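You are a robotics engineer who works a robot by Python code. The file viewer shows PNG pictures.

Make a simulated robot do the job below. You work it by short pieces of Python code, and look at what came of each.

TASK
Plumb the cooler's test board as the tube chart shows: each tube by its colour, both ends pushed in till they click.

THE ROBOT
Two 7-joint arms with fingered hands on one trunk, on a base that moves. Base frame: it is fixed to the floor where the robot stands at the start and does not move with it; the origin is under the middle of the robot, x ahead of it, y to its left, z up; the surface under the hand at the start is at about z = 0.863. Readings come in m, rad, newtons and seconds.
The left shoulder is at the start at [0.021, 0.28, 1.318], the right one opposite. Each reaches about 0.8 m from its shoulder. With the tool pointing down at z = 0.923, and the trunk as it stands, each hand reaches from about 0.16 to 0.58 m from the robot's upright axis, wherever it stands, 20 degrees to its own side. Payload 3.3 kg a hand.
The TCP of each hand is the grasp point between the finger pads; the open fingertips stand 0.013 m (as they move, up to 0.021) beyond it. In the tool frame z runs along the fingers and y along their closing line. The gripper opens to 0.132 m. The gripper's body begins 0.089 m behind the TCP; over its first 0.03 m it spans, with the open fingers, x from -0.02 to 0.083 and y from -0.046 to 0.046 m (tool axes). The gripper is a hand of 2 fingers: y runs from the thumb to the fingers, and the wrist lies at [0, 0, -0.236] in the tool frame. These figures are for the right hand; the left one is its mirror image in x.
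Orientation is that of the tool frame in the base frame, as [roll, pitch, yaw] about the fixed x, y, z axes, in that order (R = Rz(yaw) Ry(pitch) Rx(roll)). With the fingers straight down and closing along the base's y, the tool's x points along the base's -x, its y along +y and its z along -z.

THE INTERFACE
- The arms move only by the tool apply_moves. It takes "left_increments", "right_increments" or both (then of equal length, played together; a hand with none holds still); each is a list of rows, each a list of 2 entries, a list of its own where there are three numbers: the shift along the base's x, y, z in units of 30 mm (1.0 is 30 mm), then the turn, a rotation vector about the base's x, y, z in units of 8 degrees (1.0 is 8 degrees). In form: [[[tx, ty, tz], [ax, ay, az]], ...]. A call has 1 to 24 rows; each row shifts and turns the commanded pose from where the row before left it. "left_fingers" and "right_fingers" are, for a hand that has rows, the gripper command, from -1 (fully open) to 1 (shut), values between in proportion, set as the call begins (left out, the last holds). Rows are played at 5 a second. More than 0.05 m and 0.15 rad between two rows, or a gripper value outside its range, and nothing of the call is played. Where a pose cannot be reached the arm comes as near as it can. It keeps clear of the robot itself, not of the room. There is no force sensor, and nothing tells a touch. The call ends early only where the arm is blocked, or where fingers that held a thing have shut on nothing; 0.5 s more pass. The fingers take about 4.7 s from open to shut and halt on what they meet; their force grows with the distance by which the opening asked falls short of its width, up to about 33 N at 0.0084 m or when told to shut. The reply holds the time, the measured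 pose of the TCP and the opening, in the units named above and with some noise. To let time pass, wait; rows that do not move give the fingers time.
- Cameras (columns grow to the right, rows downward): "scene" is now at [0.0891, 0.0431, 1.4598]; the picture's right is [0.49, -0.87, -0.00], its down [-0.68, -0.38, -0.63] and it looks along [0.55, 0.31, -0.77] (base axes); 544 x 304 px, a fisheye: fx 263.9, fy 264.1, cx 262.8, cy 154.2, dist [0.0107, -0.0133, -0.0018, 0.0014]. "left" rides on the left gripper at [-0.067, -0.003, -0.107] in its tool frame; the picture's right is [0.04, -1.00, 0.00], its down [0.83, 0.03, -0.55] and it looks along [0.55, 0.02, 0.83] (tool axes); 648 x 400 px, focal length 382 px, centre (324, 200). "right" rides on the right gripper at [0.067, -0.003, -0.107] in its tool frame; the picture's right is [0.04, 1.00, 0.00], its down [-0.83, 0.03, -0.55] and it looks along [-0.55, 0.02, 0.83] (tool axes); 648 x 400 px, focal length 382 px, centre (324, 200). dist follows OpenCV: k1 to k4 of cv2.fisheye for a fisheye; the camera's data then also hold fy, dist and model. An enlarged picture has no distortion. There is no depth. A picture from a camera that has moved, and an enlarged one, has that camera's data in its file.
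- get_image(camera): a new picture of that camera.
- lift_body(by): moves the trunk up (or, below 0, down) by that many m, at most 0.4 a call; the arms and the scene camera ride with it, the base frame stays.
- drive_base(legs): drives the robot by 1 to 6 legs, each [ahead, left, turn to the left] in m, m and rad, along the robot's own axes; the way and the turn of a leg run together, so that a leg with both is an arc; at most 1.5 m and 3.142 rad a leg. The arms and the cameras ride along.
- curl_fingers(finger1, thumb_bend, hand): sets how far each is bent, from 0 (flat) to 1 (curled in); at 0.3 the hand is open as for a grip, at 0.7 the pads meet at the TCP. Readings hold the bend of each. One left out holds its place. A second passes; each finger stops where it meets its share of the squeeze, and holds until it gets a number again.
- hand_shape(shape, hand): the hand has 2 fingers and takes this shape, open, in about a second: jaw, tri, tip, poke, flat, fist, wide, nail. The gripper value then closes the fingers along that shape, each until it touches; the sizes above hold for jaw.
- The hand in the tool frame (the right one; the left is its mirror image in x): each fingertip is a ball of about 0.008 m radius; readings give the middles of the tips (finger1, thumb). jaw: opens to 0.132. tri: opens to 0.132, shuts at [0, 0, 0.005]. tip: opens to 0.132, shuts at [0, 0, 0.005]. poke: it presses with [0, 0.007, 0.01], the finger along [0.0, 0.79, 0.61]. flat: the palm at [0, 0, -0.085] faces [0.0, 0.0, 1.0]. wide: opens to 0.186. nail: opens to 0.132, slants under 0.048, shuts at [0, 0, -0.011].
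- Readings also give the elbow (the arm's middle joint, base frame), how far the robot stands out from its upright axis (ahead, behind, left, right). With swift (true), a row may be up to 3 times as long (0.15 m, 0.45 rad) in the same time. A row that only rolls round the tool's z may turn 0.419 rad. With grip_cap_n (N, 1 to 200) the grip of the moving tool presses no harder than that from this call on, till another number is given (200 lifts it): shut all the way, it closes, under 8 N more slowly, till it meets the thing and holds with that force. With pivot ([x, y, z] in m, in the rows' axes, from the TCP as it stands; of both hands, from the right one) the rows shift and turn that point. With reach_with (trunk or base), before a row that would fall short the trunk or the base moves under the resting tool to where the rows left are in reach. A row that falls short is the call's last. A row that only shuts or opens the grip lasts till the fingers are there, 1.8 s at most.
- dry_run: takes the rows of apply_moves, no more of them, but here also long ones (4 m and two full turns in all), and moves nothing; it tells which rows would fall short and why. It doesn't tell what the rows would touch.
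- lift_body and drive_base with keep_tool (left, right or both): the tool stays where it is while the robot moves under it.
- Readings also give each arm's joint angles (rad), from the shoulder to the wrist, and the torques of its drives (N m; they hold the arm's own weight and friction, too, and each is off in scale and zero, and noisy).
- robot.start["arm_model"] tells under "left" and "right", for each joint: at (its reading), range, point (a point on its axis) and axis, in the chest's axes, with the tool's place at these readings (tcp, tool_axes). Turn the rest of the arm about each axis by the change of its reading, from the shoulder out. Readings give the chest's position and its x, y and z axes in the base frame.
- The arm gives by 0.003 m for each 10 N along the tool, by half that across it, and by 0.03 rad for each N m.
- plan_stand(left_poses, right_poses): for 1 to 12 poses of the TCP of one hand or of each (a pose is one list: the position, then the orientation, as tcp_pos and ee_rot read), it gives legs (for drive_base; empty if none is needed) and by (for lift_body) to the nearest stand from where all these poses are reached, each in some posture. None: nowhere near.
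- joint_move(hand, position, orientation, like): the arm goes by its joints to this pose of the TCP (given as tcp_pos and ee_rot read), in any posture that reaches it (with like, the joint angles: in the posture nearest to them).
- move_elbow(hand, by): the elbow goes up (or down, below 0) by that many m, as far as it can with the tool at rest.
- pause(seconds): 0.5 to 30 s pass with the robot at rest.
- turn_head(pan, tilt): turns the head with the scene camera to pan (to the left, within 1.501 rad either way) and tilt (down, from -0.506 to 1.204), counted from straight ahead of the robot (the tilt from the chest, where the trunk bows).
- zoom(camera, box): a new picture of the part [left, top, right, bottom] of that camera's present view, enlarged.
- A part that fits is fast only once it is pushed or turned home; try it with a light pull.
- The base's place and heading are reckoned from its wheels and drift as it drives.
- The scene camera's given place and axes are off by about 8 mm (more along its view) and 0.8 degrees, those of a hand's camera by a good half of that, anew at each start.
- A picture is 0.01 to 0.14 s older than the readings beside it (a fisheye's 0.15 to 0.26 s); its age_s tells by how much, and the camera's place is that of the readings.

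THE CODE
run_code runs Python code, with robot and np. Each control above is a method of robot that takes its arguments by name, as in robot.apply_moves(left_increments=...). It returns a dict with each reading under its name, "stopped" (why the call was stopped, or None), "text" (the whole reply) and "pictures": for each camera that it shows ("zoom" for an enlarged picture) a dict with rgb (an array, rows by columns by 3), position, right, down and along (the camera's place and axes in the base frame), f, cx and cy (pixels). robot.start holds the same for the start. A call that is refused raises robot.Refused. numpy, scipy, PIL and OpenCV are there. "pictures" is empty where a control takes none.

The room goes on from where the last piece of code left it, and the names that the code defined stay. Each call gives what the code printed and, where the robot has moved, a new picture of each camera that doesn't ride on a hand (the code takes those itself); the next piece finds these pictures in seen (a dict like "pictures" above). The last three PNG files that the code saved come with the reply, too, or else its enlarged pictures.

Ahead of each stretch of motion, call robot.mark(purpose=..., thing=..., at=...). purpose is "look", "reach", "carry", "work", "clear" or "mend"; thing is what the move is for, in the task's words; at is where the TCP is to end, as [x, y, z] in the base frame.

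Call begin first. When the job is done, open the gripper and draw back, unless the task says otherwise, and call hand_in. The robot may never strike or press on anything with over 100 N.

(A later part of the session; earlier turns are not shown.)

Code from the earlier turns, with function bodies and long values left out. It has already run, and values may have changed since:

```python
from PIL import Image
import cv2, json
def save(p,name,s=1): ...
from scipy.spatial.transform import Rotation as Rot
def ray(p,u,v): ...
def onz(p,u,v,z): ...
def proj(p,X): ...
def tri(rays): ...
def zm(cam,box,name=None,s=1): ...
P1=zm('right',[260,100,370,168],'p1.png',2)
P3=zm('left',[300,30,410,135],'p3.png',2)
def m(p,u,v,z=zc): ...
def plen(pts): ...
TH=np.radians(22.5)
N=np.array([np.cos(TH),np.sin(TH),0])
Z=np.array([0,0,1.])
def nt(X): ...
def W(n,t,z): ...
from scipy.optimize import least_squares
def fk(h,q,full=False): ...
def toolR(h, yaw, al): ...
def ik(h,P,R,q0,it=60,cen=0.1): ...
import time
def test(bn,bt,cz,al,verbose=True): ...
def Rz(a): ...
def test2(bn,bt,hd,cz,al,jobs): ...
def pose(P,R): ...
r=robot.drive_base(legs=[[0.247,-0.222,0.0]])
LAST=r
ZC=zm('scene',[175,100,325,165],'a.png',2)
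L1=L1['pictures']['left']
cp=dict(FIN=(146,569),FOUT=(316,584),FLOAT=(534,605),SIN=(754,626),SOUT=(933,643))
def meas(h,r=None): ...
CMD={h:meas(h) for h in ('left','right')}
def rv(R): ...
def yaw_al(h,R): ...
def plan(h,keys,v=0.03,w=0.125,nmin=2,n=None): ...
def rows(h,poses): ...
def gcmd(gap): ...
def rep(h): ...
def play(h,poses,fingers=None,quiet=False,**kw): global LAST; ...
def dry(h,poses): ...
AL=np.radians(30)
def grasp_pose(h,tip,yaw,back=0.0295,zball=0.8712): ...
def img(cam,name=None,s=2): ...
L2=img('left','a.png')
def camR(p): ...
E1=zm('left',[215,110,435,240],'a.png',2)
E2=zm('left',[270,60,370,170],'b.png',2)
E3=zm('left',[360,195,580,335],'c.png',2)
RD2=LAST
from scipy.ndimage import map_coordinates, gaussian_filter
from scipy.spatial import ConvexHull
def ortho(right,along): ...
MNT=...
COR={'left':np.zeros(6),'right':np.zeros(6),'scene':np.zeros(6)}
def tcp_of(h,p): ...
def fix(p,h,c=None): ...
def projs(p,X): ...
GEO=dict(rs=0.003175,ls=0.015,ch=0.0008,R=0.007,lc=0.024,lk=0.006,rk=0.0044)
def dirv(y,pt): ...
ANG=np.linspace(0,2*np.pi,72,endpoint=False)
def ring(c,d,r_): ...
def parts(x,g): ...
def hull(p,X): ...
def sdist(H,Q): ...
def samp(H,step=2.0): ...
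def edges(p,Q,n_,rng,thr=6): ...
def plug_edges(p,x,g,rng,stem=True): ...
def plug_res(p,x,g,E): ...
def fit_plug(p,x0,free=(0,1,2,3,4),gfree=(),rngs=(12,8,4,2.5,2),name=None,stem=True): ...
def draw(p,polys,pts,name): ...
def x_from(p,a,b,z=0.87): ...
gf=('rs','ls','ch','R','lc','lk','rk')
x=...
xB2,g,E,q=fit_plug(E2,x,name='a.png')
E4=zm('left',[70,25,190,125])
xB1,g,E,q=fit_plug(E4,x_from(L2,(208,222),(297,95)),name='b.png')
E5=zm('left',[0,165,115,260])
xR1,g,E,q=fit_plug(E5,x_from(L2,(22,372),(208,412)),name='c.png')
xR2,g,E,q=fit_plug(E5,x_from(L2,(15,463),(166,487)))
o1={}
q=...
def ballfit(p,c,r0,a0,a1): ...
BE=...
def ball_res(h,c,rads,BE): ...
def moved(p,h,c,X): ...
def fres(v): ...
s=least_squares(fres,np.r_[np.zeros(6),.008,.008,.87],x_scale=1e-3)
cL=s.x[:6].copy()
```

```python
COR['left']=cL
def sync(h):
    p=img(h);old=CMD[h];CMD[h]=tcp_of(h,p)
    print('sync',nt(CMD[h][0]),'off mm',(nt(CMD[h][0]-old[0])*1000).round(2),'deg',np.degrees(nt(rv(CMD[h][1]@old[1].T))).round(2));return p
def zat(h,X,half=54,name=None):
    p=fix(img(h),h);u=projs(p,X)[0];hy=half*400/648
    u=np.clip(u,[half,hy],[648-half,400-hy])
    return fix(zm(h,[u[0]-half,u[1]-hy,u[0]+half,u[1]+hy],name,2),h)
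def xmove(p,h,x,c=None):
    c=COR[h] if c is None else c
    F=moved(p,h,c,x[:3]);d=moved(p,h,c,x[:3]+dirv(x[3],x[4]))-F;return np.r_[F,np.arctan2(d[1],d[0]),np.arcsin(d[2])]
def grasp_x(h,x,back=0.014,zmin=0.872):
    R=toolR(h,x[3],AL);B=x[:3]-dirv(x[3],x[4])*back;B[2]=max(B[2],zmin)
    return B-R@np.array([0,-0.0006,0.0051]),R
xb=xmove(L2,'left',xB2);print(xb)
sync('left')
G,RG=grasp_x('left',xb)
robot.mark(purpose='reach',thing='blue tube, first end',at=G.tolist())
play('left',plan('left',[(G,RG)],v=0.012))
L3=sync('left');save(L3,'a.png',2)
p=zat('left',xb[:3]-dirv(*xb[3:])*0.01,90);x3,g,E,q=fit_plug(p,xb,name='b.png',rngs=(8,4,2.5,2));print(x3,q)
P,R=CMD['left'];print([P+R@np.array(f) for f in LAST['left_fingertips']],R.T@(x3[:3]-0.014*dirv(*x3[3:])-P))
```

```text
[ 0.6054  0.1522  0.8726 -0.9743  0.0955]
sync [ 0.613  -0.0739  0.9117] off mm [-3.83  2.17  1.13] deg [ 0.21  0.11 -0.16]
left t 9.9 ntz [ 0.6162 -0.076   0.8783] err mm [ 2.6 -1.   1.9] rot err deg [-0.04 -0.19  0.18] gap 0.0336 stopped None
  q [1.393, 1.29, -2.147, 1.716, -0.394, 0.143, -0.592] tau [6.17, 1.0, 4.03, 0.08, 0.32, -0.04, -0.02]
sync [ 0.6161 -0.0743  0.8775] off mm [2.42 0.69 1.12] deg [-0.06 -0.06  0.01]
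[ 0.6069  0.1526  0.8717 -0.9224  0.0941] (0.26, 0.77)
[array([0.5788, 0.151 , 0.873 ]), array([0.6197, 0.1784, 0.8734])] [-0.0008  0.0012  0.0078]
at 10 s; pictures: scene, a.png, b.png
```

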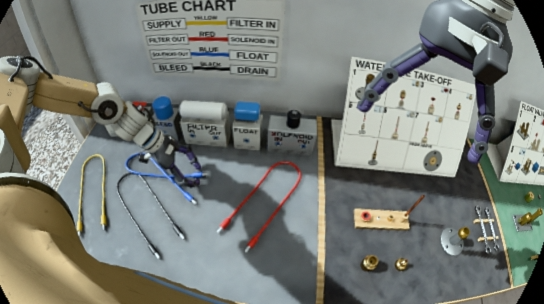

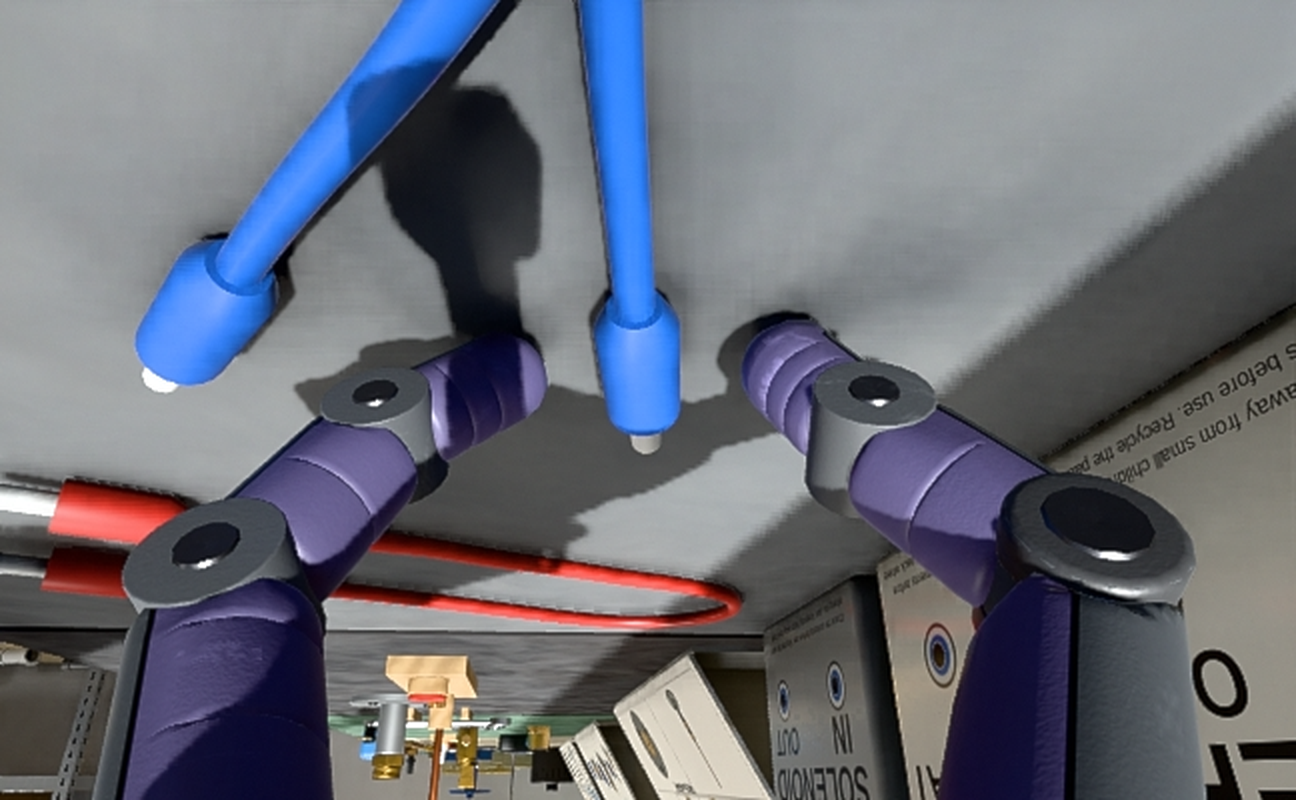

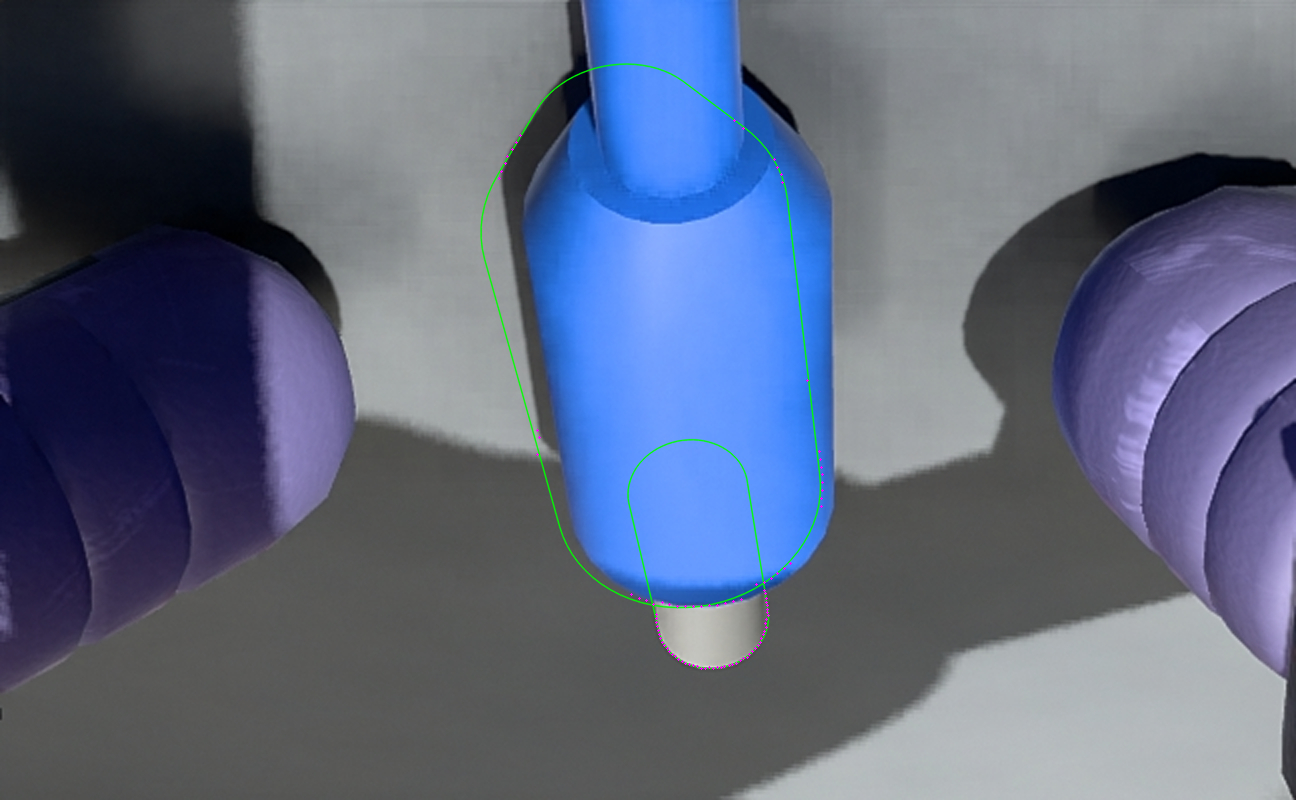

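```python
def att(p,h):
    P,R=CMD[h];q=dict(p);q['raw']=tcp_of(h,p);q['position']=P+R@MNT[h][0];q['right'],q['down'],q['along']=(R@MNT[h][1]).T;q['tcp']=(P,R);return fix(q,h)
def him(h,name=None): return att(img(h,name),h)
def zat(h,X,half=54,name=None):
    u=projs(him(h),X)[0];hy=half*400/648
    u=np.clip(u,[half,hy],[648-half,400-hy])
    return att(zm(h,[u[0]-half,u[1]-hy,u[0]+half,u[1]+hy],name,2),h)
def score(p,x,sig=1.0):
    key='g%g'%sig
    if key not in p:
        im=np.sqrt(np.asarray(p['rgb'],float)+5)*16
        p[key]=(gaussian_filter(im,(sig,sig,0),order=(0,1,0))*sig,gaussian_filter(im,(sig,sig,0),order=(1,0,0))*sig)
    gx,gy=p[key];Hs,Ht,Hb=[hull(p,X[::2]) for X in parts(x,GEO)]
    Q,n_=samp(Hs,3);k=sdist(Hb,Q)>2;Q2,n2=samp(Ht,2);k2=sdist(Hs,Q2)>2
    Q=np.vstack([Q[k],Q2[k2]]);n_=np.vstack([n_[k],n2[k2]])
    i=np.clip(Q[:,1].astype(int),0,gx.shape[0]-1);j=np.clip(Q[:,0].astype(int),0,gx.shape[1]-1)
    a=np.linalg.norm(gx[i,j]*n_[:,:1]+gy[i,j]*n_[:,1:],axis=1);b=np.linalg.norm(gx[i,j]*n_[:,1:]-gy[i,j]*n_[:,:1],axis=1)
    return np.tanh(np.maximum(a-b,0)/12).mean()
def find_plug(p,x0,sd=(2,2,2,3,4),name=None,seed=0):
    rs=np.random.RandomState(seed);sd=np.array(sd)*np.r_[[1e-3]*3,[np.pi/180]*2];best=[]
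    for rep_ in range(3):
        mu=np.array(x0,float);cov=np.diag(sd**2)
        for it,sig in enumerate((6,6,4,4,3,2,2,1.5)):
            X=rs.multivariate_normal(mu,cov,200 if it==0 else 90);S=np.array([score(p,x,sig) for x in X]);el=X[np.argsort(-S)[:12]]
            mu=el.mean(0);cov=np.cov(el.T)*1.3+np.diag((sd*0.03)**2)
        x,g,E,q=fit_plug(p,el[0],rngs=(4,3,2,2));best.append((score(p,x),x,E,q))
    best.sort(key=lambda b:-b[0]);sc_,x,E,q=best[0]
    if name:draw(p,[hull(p,X) for X in parts(x,GEO)[:2]],np.vstack(E),name)
    print('plug F',nt(x[:3]),'yaw-TH',np.degrees((x[3]-TH+np.pi)%(2*np.pi)-np.pi).round(2),'pitch',np.degrees(x[4]).round(2),q,[round(float(b[0]),2) for b in best])
    return x
def in_hand(h,x):
    P,R=CMD[h];B=P+R@np.mean(LAST[h+'_fingertips'],axis=0);d=dirv(x[3],x[4]);l=np.cross(Z,d);l/=np.linalg.norm(l);u=np.cross(d,l)
    y,a=yaw_al(h,R);print('tips: behind face %.1f, left %.1f, above axis %.1f mm; yaw diff %.1f'%(-(B-x[:3])@d*1e3,(B-x[:3])@l*1e3,(B-x[:3])@u*1e3,np.degrees((x[3]-y+np.pi)%(2*np.pi)-np.pi)))
CMD['left']=(G,RG)
t0=time.time()
p=zat('left',xb[:3]-dirv(*xb[3:])*0.01,90);x3=find_plug(p,xb,name='b.png');print(x3-xb,time.time()-t0);in_hand('left',x3)
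```

```text
plug F [ 0.6173 -0.0915  0.8706] yaw-TH -78.39 pitch 5.57 (0.24, 1.0) [0.91, 0.91, 0.91]
[-0.0001 -0.0005 -0.002  -0.0012  0.0017] 3.9728431701660156
tips: behind face 13.7, left -0.2, above axis 2.8 mm; yaw diff -0.1
at 10 s; pictures: b.png
```

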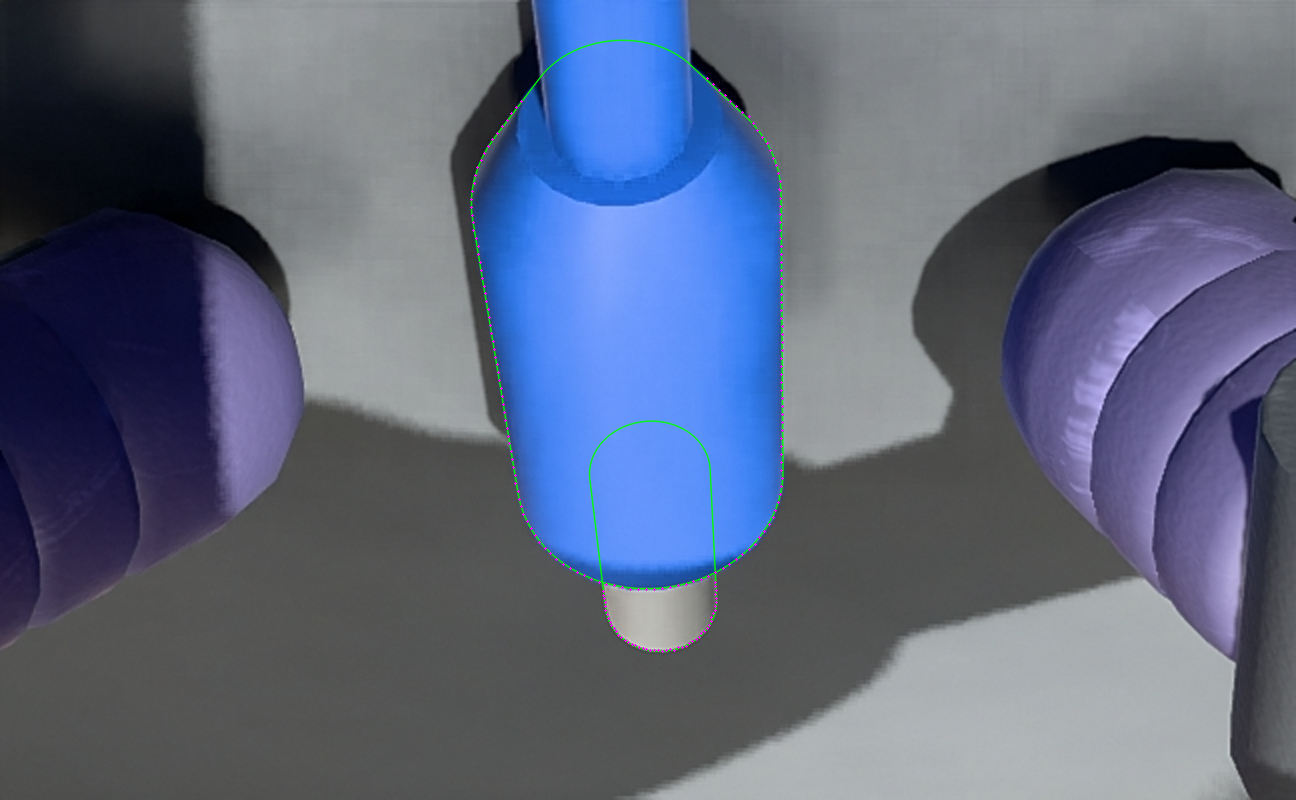

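```python
def wrench(h,ra,rb):
    q=np.array(rb[h+'_joint angles']);p,R,pts,axs=fk(h,q,True);J=np.cross(axs,p-pts)
    dt=np.array(rb[h+'_joint torques'])-np.array(ra[h+'_joint torques']);w=1/np.array([.4,.4,.25,.25,.08,.08,.05])
    F=-np.linalg.lstsq(J*w[:,None],dt*w,rcond=None)[0];return nt(np.array(rb['chest axes']).T@F).round(1)
print(wrench('left',RD2,LAST))
play('left',[CMD['left']],fingers=1)
print(LAST['left_fingertips'],LAST['left_bend'],wrench('left',RD2,LAST))
p=zat('left',x3[:3]-dirv(*x3[3:])*0.01,90);x4=find_plug(p,x3,name='b.png');in_hand('left',x4)
```

```text
[-0.3 -1.8  1.5]
left t 11.8 ntz [ 0.6162 -0.0762  0.8776] err mm [ 2.6 -1.2  1.2] rot err deg [-0.15  0.3  -0.06] gap 0.0112 stopped None
  q [1.391, 1.286, -2.147, 1.709, -0.396, 0.154, -0.588] tau [6.52, 2.04, 3.95, -0.4, 0.5, -0.79, -0.04]
[[0.0001, 0.0188, 0.0056], [0.0006, -0.0046, 0.0029]] [0.64, 0.72] [-2.7 -2.5  3.4]
plug F [ 0.6094 -0.0913  0.8714] yaw-TH -80.14 pitch 4.89 (0.25, 0.93) [0.66, 0.29, 0.25]
tips: behind face 12.4, left -0.1, above axis 2.6 mm; yaw diff -1.8
at 12 s; pictures: scene, b.png
```

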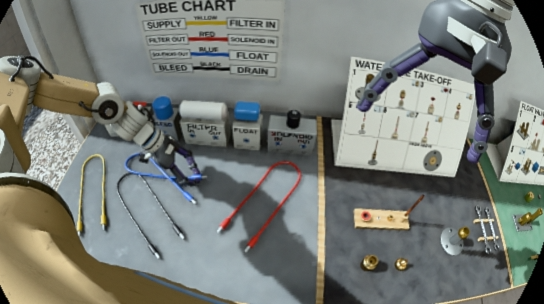

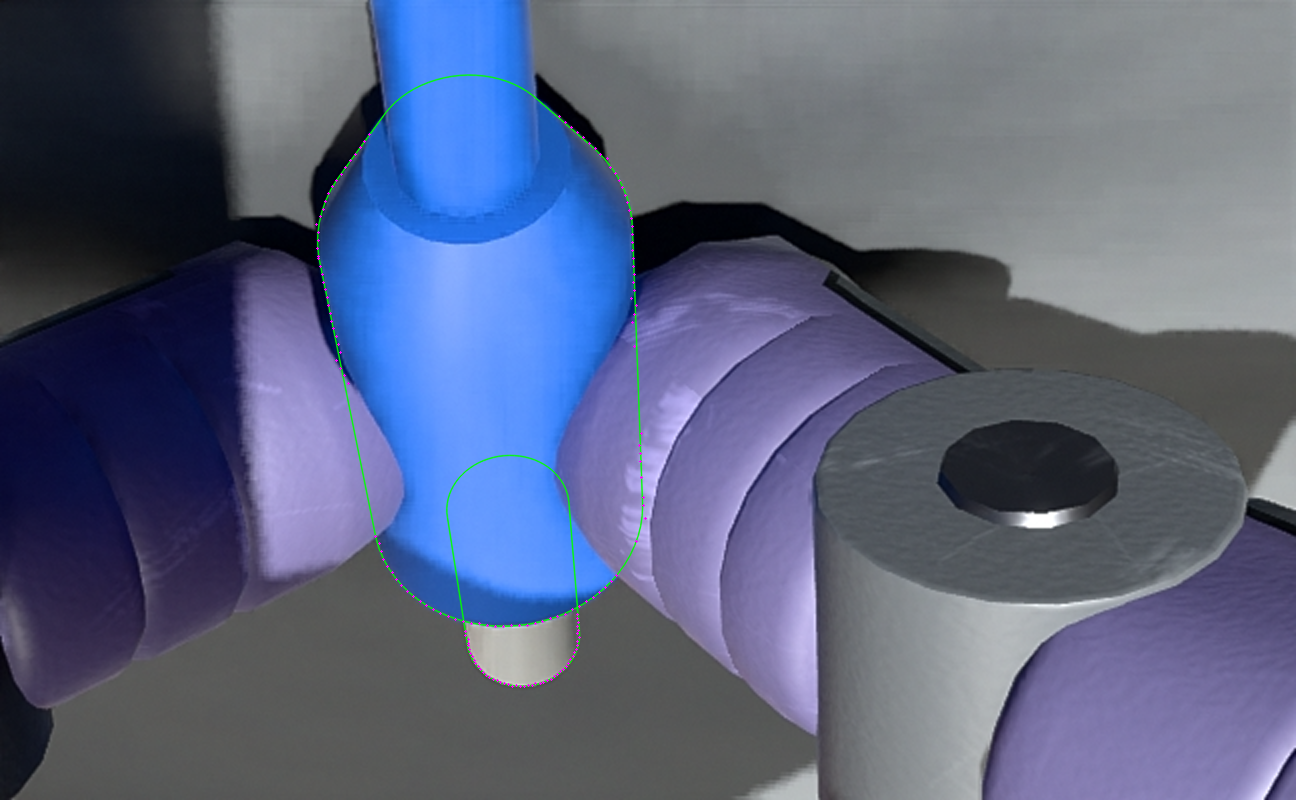

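```python
RP=0.0083
def port_poly(p,X,r_=None,th=None,pt=0): 
    return hull(p,ring(np.array(X),dirv(TH if th is None else th,pt),r_ or RP))
def find_port(p,X0,name=None,uv=None,quiet=False):
    """outer dark ring -> ellipse -> centre in space (ring radius RP at the middle of the dark line)"""
    g=gaussian_filter(np.asarray(p['rgb'],float).mean(2),0.8);lg=np.log(g+8)
    X=np.array(X0,float);o=p['position'];dist=np.linalg.norm(X-o)
    if uv is not None:X=o+ray(p,*uv)[1]*dist
    C1=ring(np.zeros(3),dirv(TH,0),1.)
    def val(U,im):return map_coordinates(im,[U[...,1]-.5,U[...,0]-.5],order=1,mode='nearest')
    # coarse: dark centre against the light band
    u0=projs(p,X)[0];Ua=np.vstack([projs(p,X+C1[::6]*RP*k) for k in (0.12,0.3)])-u0;Ub=np.vstack([projs(p,X+C1[::3]*RP*k) for k in (0.8,1.3)])-u0
    if uv is None:
        gg=np.stack(np.meshgrid(np.arange(4,lg.shape[1],3.),np.arange(4,lg.shape[0],3.)),-1).reshape(-1,2)
        rp_=p['f']*RP/dist;gg=gg[np.linalg.norm(gg-u0,axis=1)<rp_*2.2]
        sc=np.percentile(val(gg[:,None]+Ub,lg),30,axis=1)-val(gg[:,None]+Ua,lg).mean(1);u0=gg[sc.argmax()]
    X=o+ray(p,*u0)[1]*dist
    for span in (0.2,0.12,0.08):
        ks=np.linspace(1-span,1+span,81)
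        f_=lambda dk:np.stack([val(projs(p,X+C1*RP*(k+dk)),lg) for k in ks],1)
        V=np.minimum(f_(-0.075),f_(0.075))-(f_(0)+f_(0.02)+f_(-0.02))/3
        V=np.maximum(V,0);w=np.maximum(V-0.5*V.max(1,keepdims=True),0);kk=(w@ks)/(w.sum(1)+1e-12);ok=V.max(1)>0.4*np.percentile(V.max(1),80)
        E=projs(p,X+C1*RP*kk[:,None])[ok]
        s=least_squares(lambda v:sdist(port_poly(p,X+v*1e-3),E),np.zeros(3),loss='cauchy',f_scale=0.7);X=X+s.x*1e-3
    if name:draw(p,[port_poly(p,X)],E,name)
    if not quiet:print('port',nt(X),'n',len(E),'res',np.median(np.abs(s.fun)).round(2),'dist',np.linalg.norm(X-o).round(4))
    p['portE']=E
    return X
E3f=fix(E3,'left')
for k,uv in dict(SOUT=(157,701),SIN=(298,623),FOUT=(1087,188)).items():
    X,e=tri([ray(E3f,uv[0]/2,uv[1]/2),ray(ZC,cp[k][0]/2,cp[k][1]/2)]);print(k,nt(X),e)
    X2=find_port(E3f,X,uv=(uv[0]/2,uv[1]/2),name='a.png')
def hold(h,x):
    P,R=CMD[h];return R.T@(x[:3]-P),R.T@dirv(x[3],x[4])
def held_x(h,H,pose_=None):
    P,R=pose_ or CMD[h];d=R@H[1];return np.r_[P+R@H[0],np.arctan2(d[1],d[0]),np.arcsin(d[2])]
def pose_for(h,H,tip,yaw,pitch=0):
    """tool pose (closing line level) that puts the stem's tip at tip, pointing along yaw"""
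    s=least_squares(lambda v:toolR(h,v[0],v[1])@H[1]-dirv(yaw,pitch),[yaw,AL]);R=toolR(h,*s.x)
    return np.array(tip)-R@(H[0]+H[1]*GEO['ls']),R
H=hold('left',x4)
keys=[(CMD['left'][0]+Z*0.025+dirv(x4[3],0)*0.01,CMD['left'][1]),pose_for('left',H,W(0.635,-0.27,0.912),TH-0.9),pose_for('left',H,W(0.685,-0.356,0.904),TH)]
ps=plan('left',keys,v=0.018);dry('left',ps)
```

```text
SOUT [ 0.7344 -0.36    0.9038] [0.002440180147127919, 0.0024401801471279063]
port [ 0.7182 -0.3191  0.9092] n 32 res 0.05 dist 0.3827
SIN [ 0.734  -0.2883  0.9042] [0.003319669640392606, 0.003319669640392569]
port [ 0.7178 -0.2562  0.9088] n 53 res 0.07 dist 0.3247
FOUT [ 0.7341 -0.1089  0.9046] [0.005374912813101986, 0.005374912813102091]
port [ 0.7178 -0.0965  0.9072] n 49 res 0.19 dist 0.1932
20 every row is in reach
left fingertips at the last pose, as now bent (base frame): [[0.751, -0.088, 0.906], [0.741, -0.069, 0.908]]
at 12 s; pictures: scene, a.png
```

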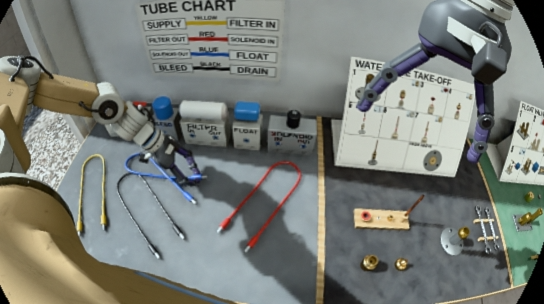

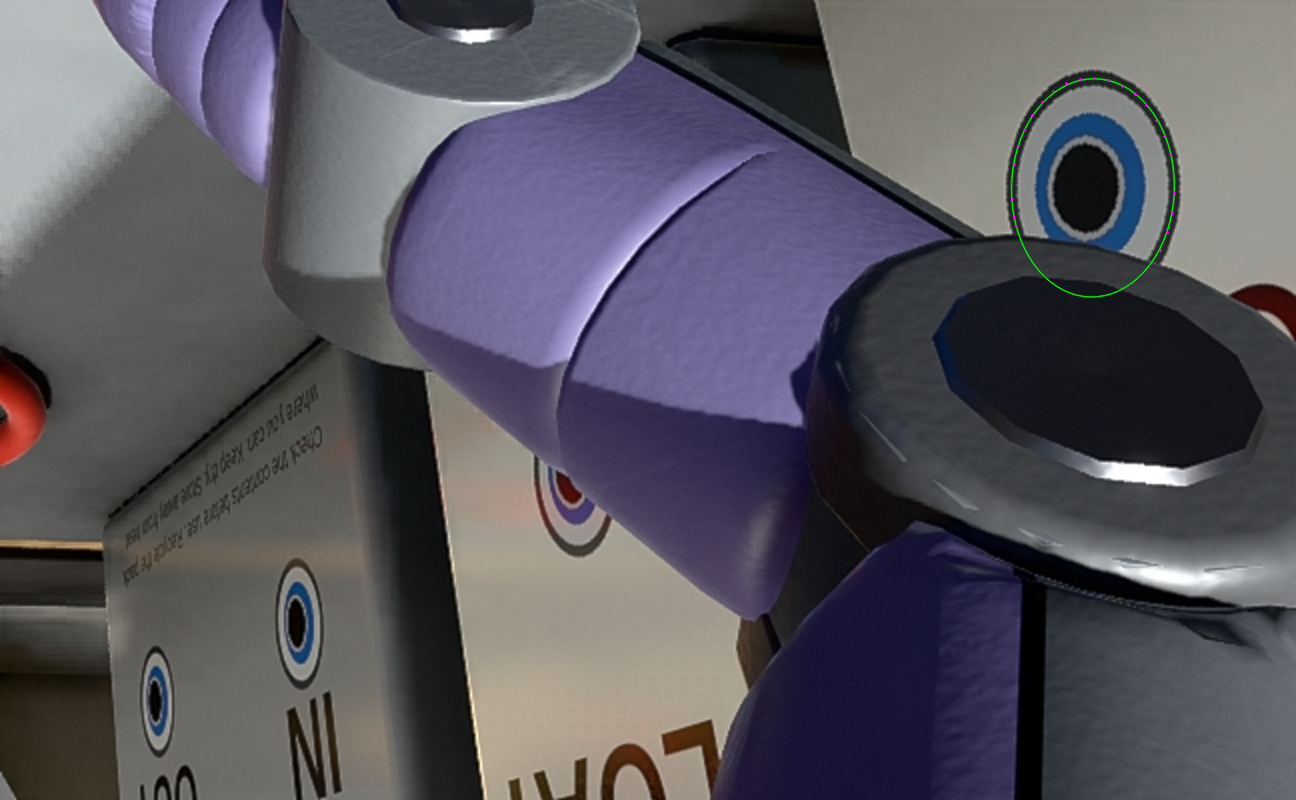

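```python
RP=0.0092
robot.mark(purpose='carry',thing='blue tube end to SOLENOID OUT',at=ps[-1][0].tolist())
play('left',ps)
print(LAST['left_fingertips'],LAST['left_bend'])
L4=him('left','a.png');print('raw off',nt(L4['raw'][0]-CMD['left'][0])*1000,np.degrees(nt(rv(L4['raw'][1]@CMD['left'][1].T))))
x=held_x('left',H)
p=zat('left',x[:3]+dirv(*x[3:])*0.005,125,'c.png')
zm('scene',[100,90,340,260],'b.png',2);
```

```text
left t 16.6 ntz [ 0.6572 -0.3512  0.9115] err mm [ 2.  -2.2  1.2] rot err deg [-0.02 -0.22  0.14] gap 0.0091 stopped None
  q [1.393, 0.077, -1.812, 1.22, -1.274, -0.529, 1.581] tau [14.17, -1.21, 4.69, 0.83, 0.11, -0.16, 0.05]
[[0.0003, 0.0179, 0.0052], [0.0003, -0.0064, 0.0033]] [0.64, 0.71]
raw off [ 1.9508 -1.1887  1.2937] [ 0.1264 -0.0878  0.0991]
at 17 s; pictures: scene, a.png, c.png, b.png
```

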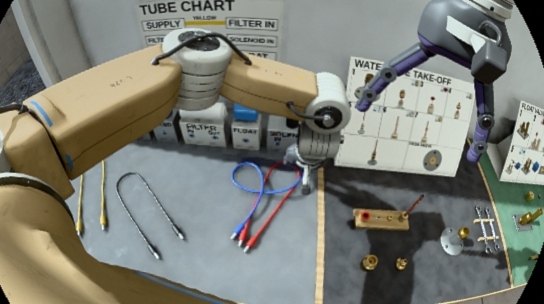

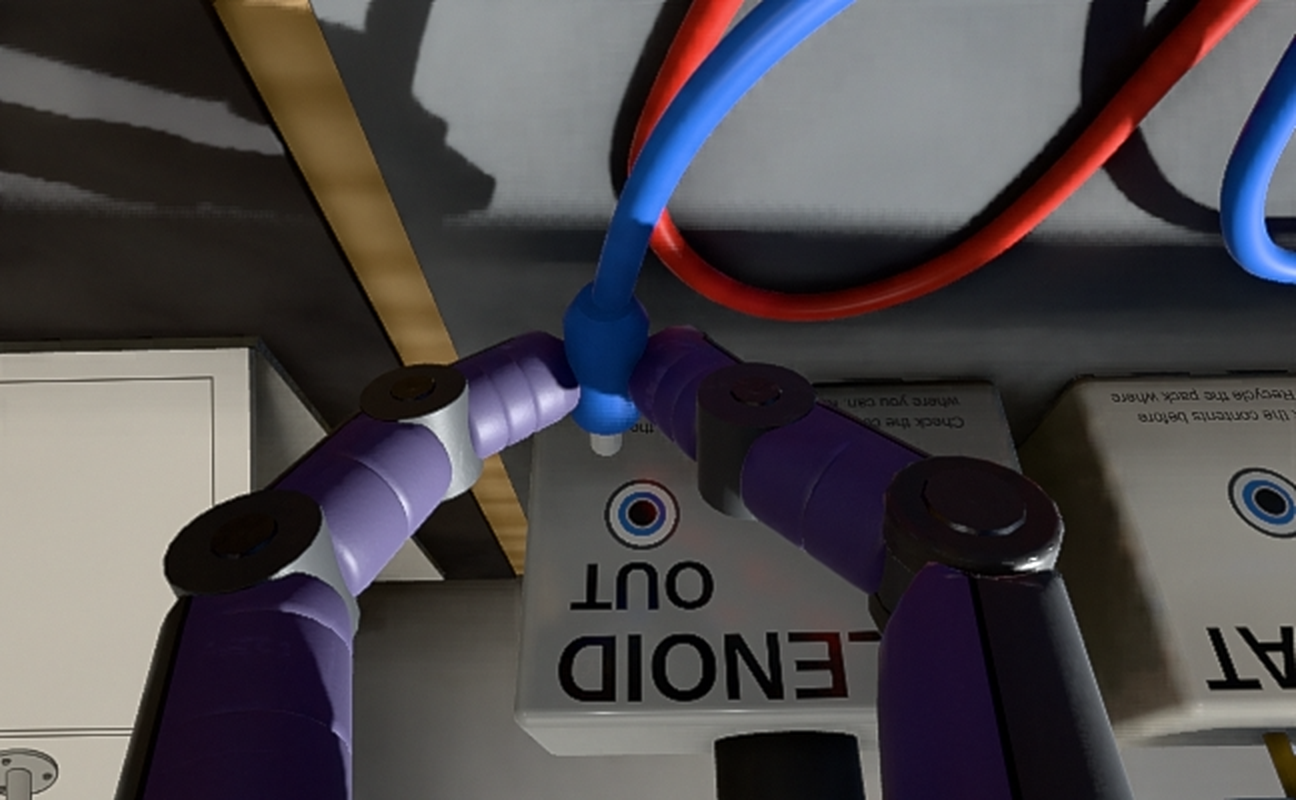

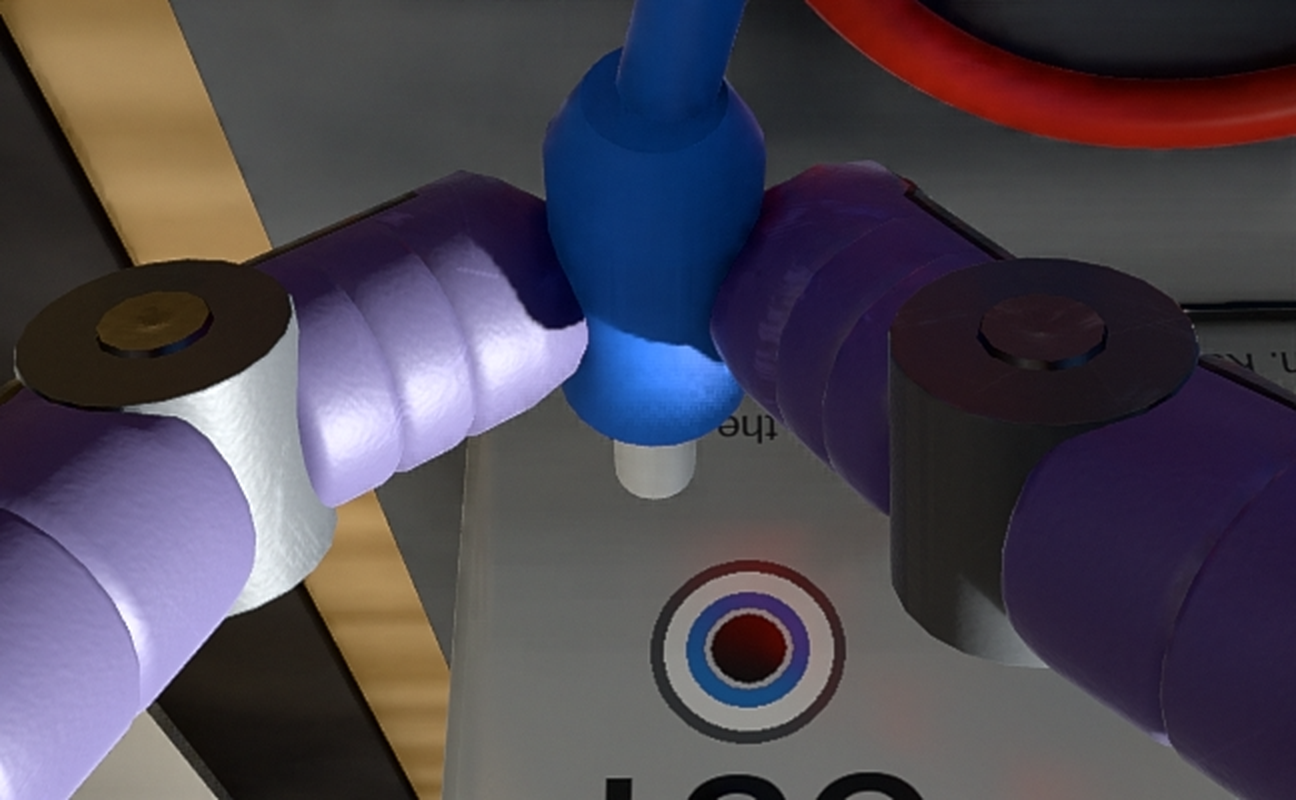

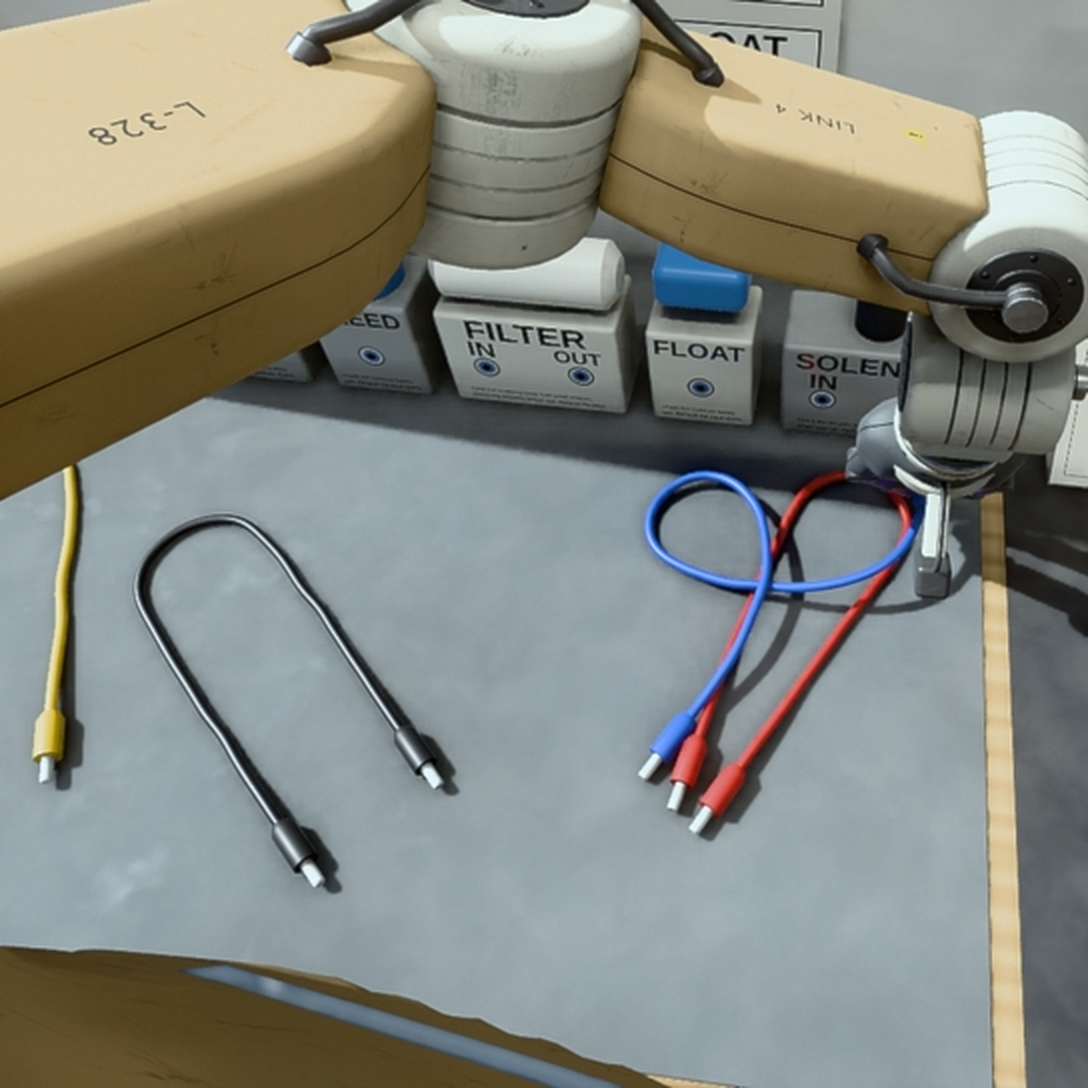

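```python
x5=find_plug(p,x,name='a.png');in_hand('left',x5)
pp=zat('left',W(0.73,-0.349,0.903),54)
X1=find_port(pp,W(0.73,-0.349,0.903),name='b.png');PP1=pp
pf=zat('left',W(0.73,-0.19,0.903),54)
Xf=find_port(pf,W(0.73,-0.19,0.903),name='c.png')
print('yaw from ports',np.degrees(np.arctan2(-(nt(Xf)-nt(X1))[0],(nt(Xf)-nt(X1))[1])))
for a,b in [((820,382),(1290,376))]:
    A=nt(m(L4,*a,z=0.862));B=nt(m(L4,*b,z=0.862));print(A,B,np.degrees(np.arctan2(-(B-A)[0],(B-A)[1])))
```

```text
plug F [ 0.6708 -0.3553  0.9033] yaw-TH -3.13 pitch 2.93 (0.25, 0.91) [0.65, 0.65, 0.64]
tips: behind face 13.2, left -0.2, above axis 3.9 mm; yaw diff -4.9
port [ 0.7329 -0.3494  0.8999] n 72 res 0.3 dist 0.2013
port [ 0.7303 -0.1885  0.8995] n 52 res 0.34 dist 0.2543
yaw from ports 0.9337654148848844
[ 0.7297 -0.2992  0.862 ] [ 0.7292 -0.1676  0.862 ] 0.2162798816559229
at 17 s; pictures: a.png, b.png, c.png
```

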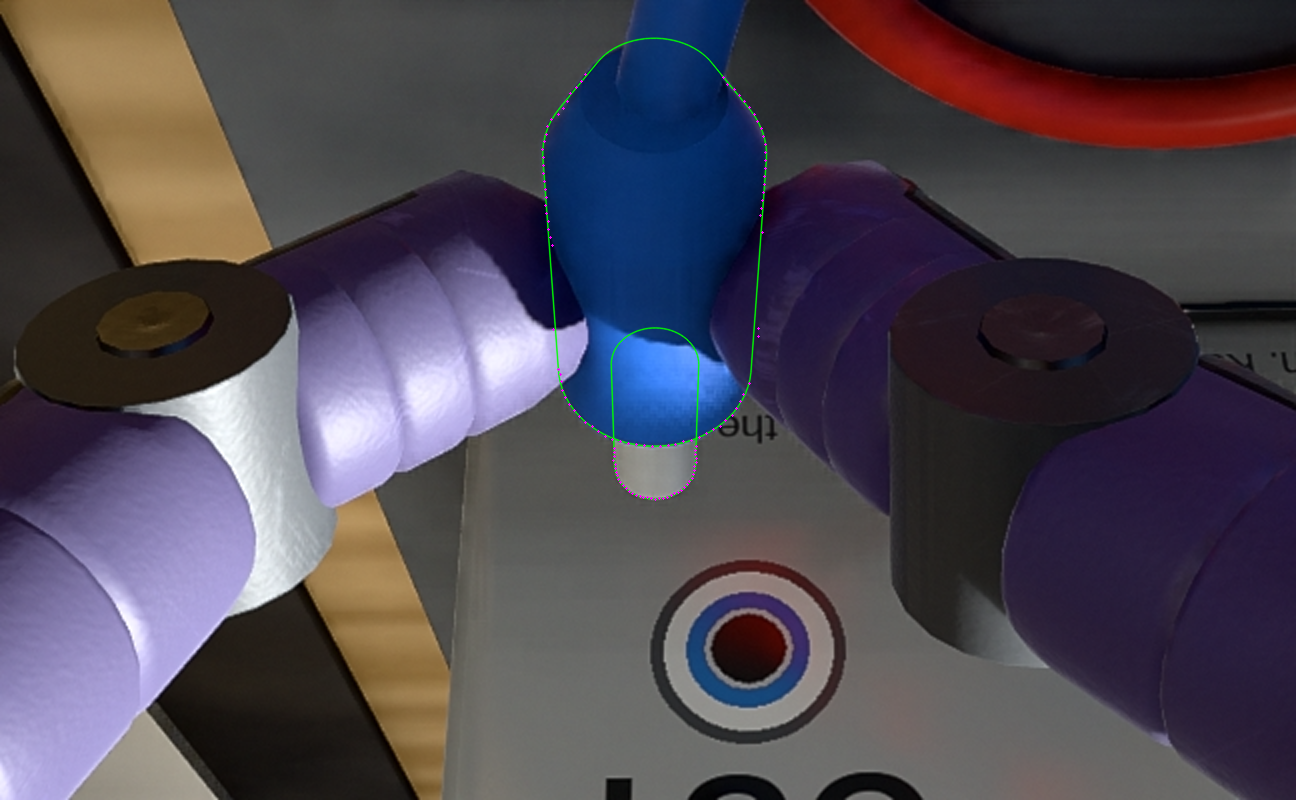

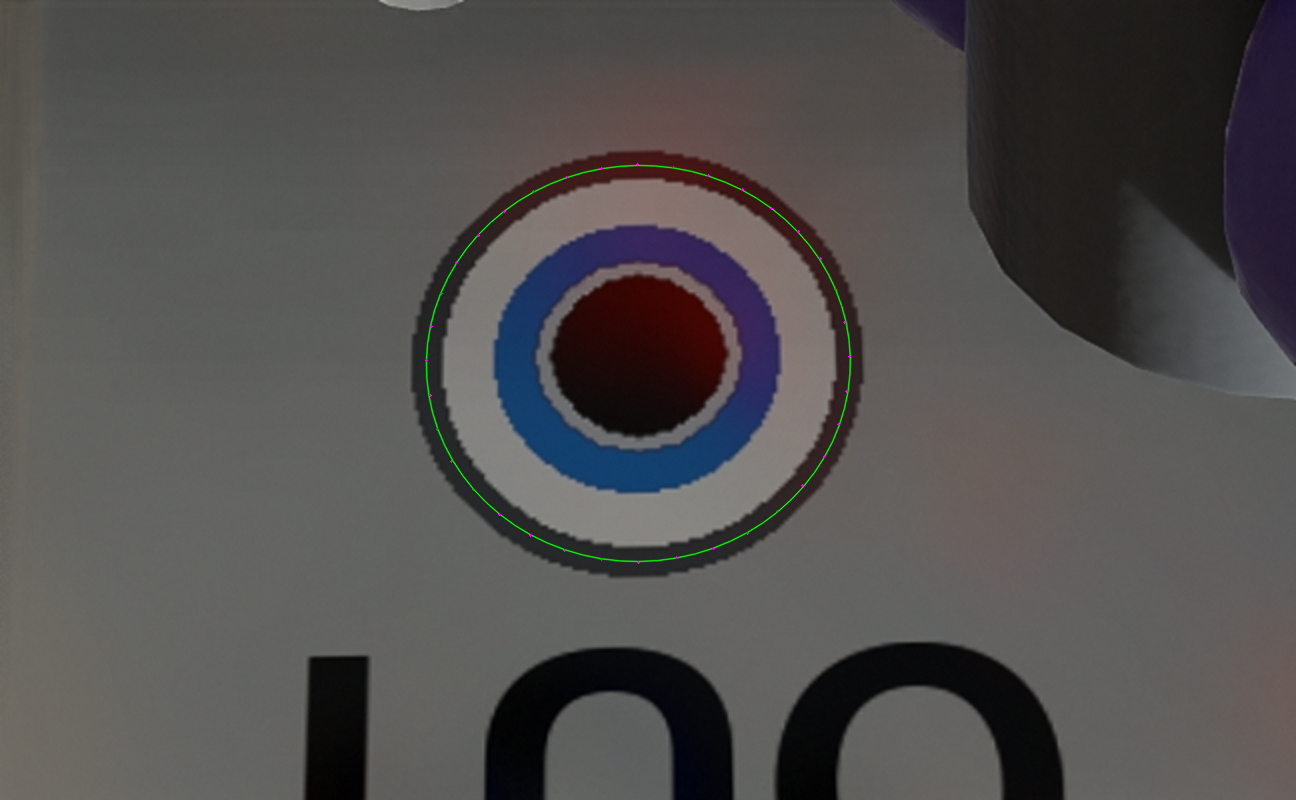

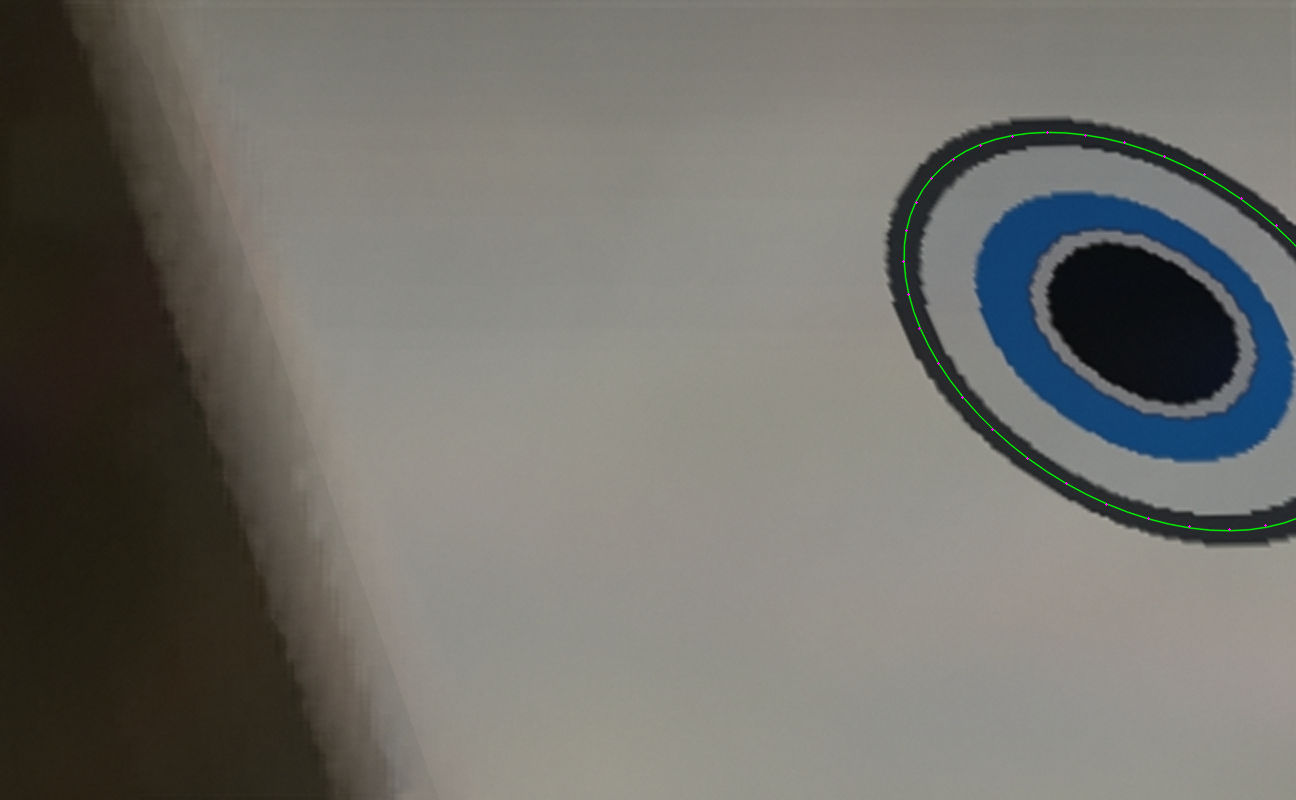

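```python
H=hold('left',x5);YB=TH+np.radians(0.3)
tg=pose_for('left',H,X1-N*0.007,YB)
robot.mark(purpose='carry',thing='blue tube end to SOLENOID OUT',at=tg[0].tolist())
play('left',plan('left',[tg],v=0.012))
def look(h,H,X0,sd=(1,1,1,2,2)):
    x=held_x(h,H);p=zat(h,x[:3]+dirv(*x[3:])*0.002,100)
    print('raw off',(nt(p['raw'][0]-CMD[h][0])*1000).round(1),np.degrees(nt(rv(p['raw'][1]@CMD[h][1].T))).round(2))
    x=find_plug(p,x,sd=sd,name='a.png');in_hand(h,x)
    pp=zat(h,X0,54);X=find_port(pp,X0,name='b.png',uv=projs(pp,X0)[0])
    print('tip - port mm',(nt(x[:3]+dirv(*x[3:])*GEO['ls']-X)*1000).round(2))
    return x,X
x6,X2=look('left',H,X1)
```

```text
left t 18.6 ntz [ 0.6973 -0.3454  0.9066] err mm [ 1.9 -1.3 -1. ] rot err deg [ 0.15 -0.16 -0.12] gap 0.0093 stopped None
  q [1.395, 0.045, -1.813, 0.944, -1.196, -0.391, 1.391] tau [15.62, -0.57, 4.6, 0.26, 0.11, -0.21, 0.1]
raw off [ 1.4 -0.5 -0.4] [ 0.23 -0.12  0.  ]
plug F [ 0.7105 -0.3494  0.9002] yaw-TH 1.18 pitch 0.0 (0.25, 0.94) [0.64, 0.64, 0.64]
tips: behind face 12.8, left -0.1, above axis 3.6 mm; yaw diff -4.1
port [ 0.7325 -0.3493  0.9012] n 63 res 0.42 dist 0.162
tip - port mm [-6.94  0.28 -0.98]
at 24 s; pictures: scene, a.png, b.png
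```

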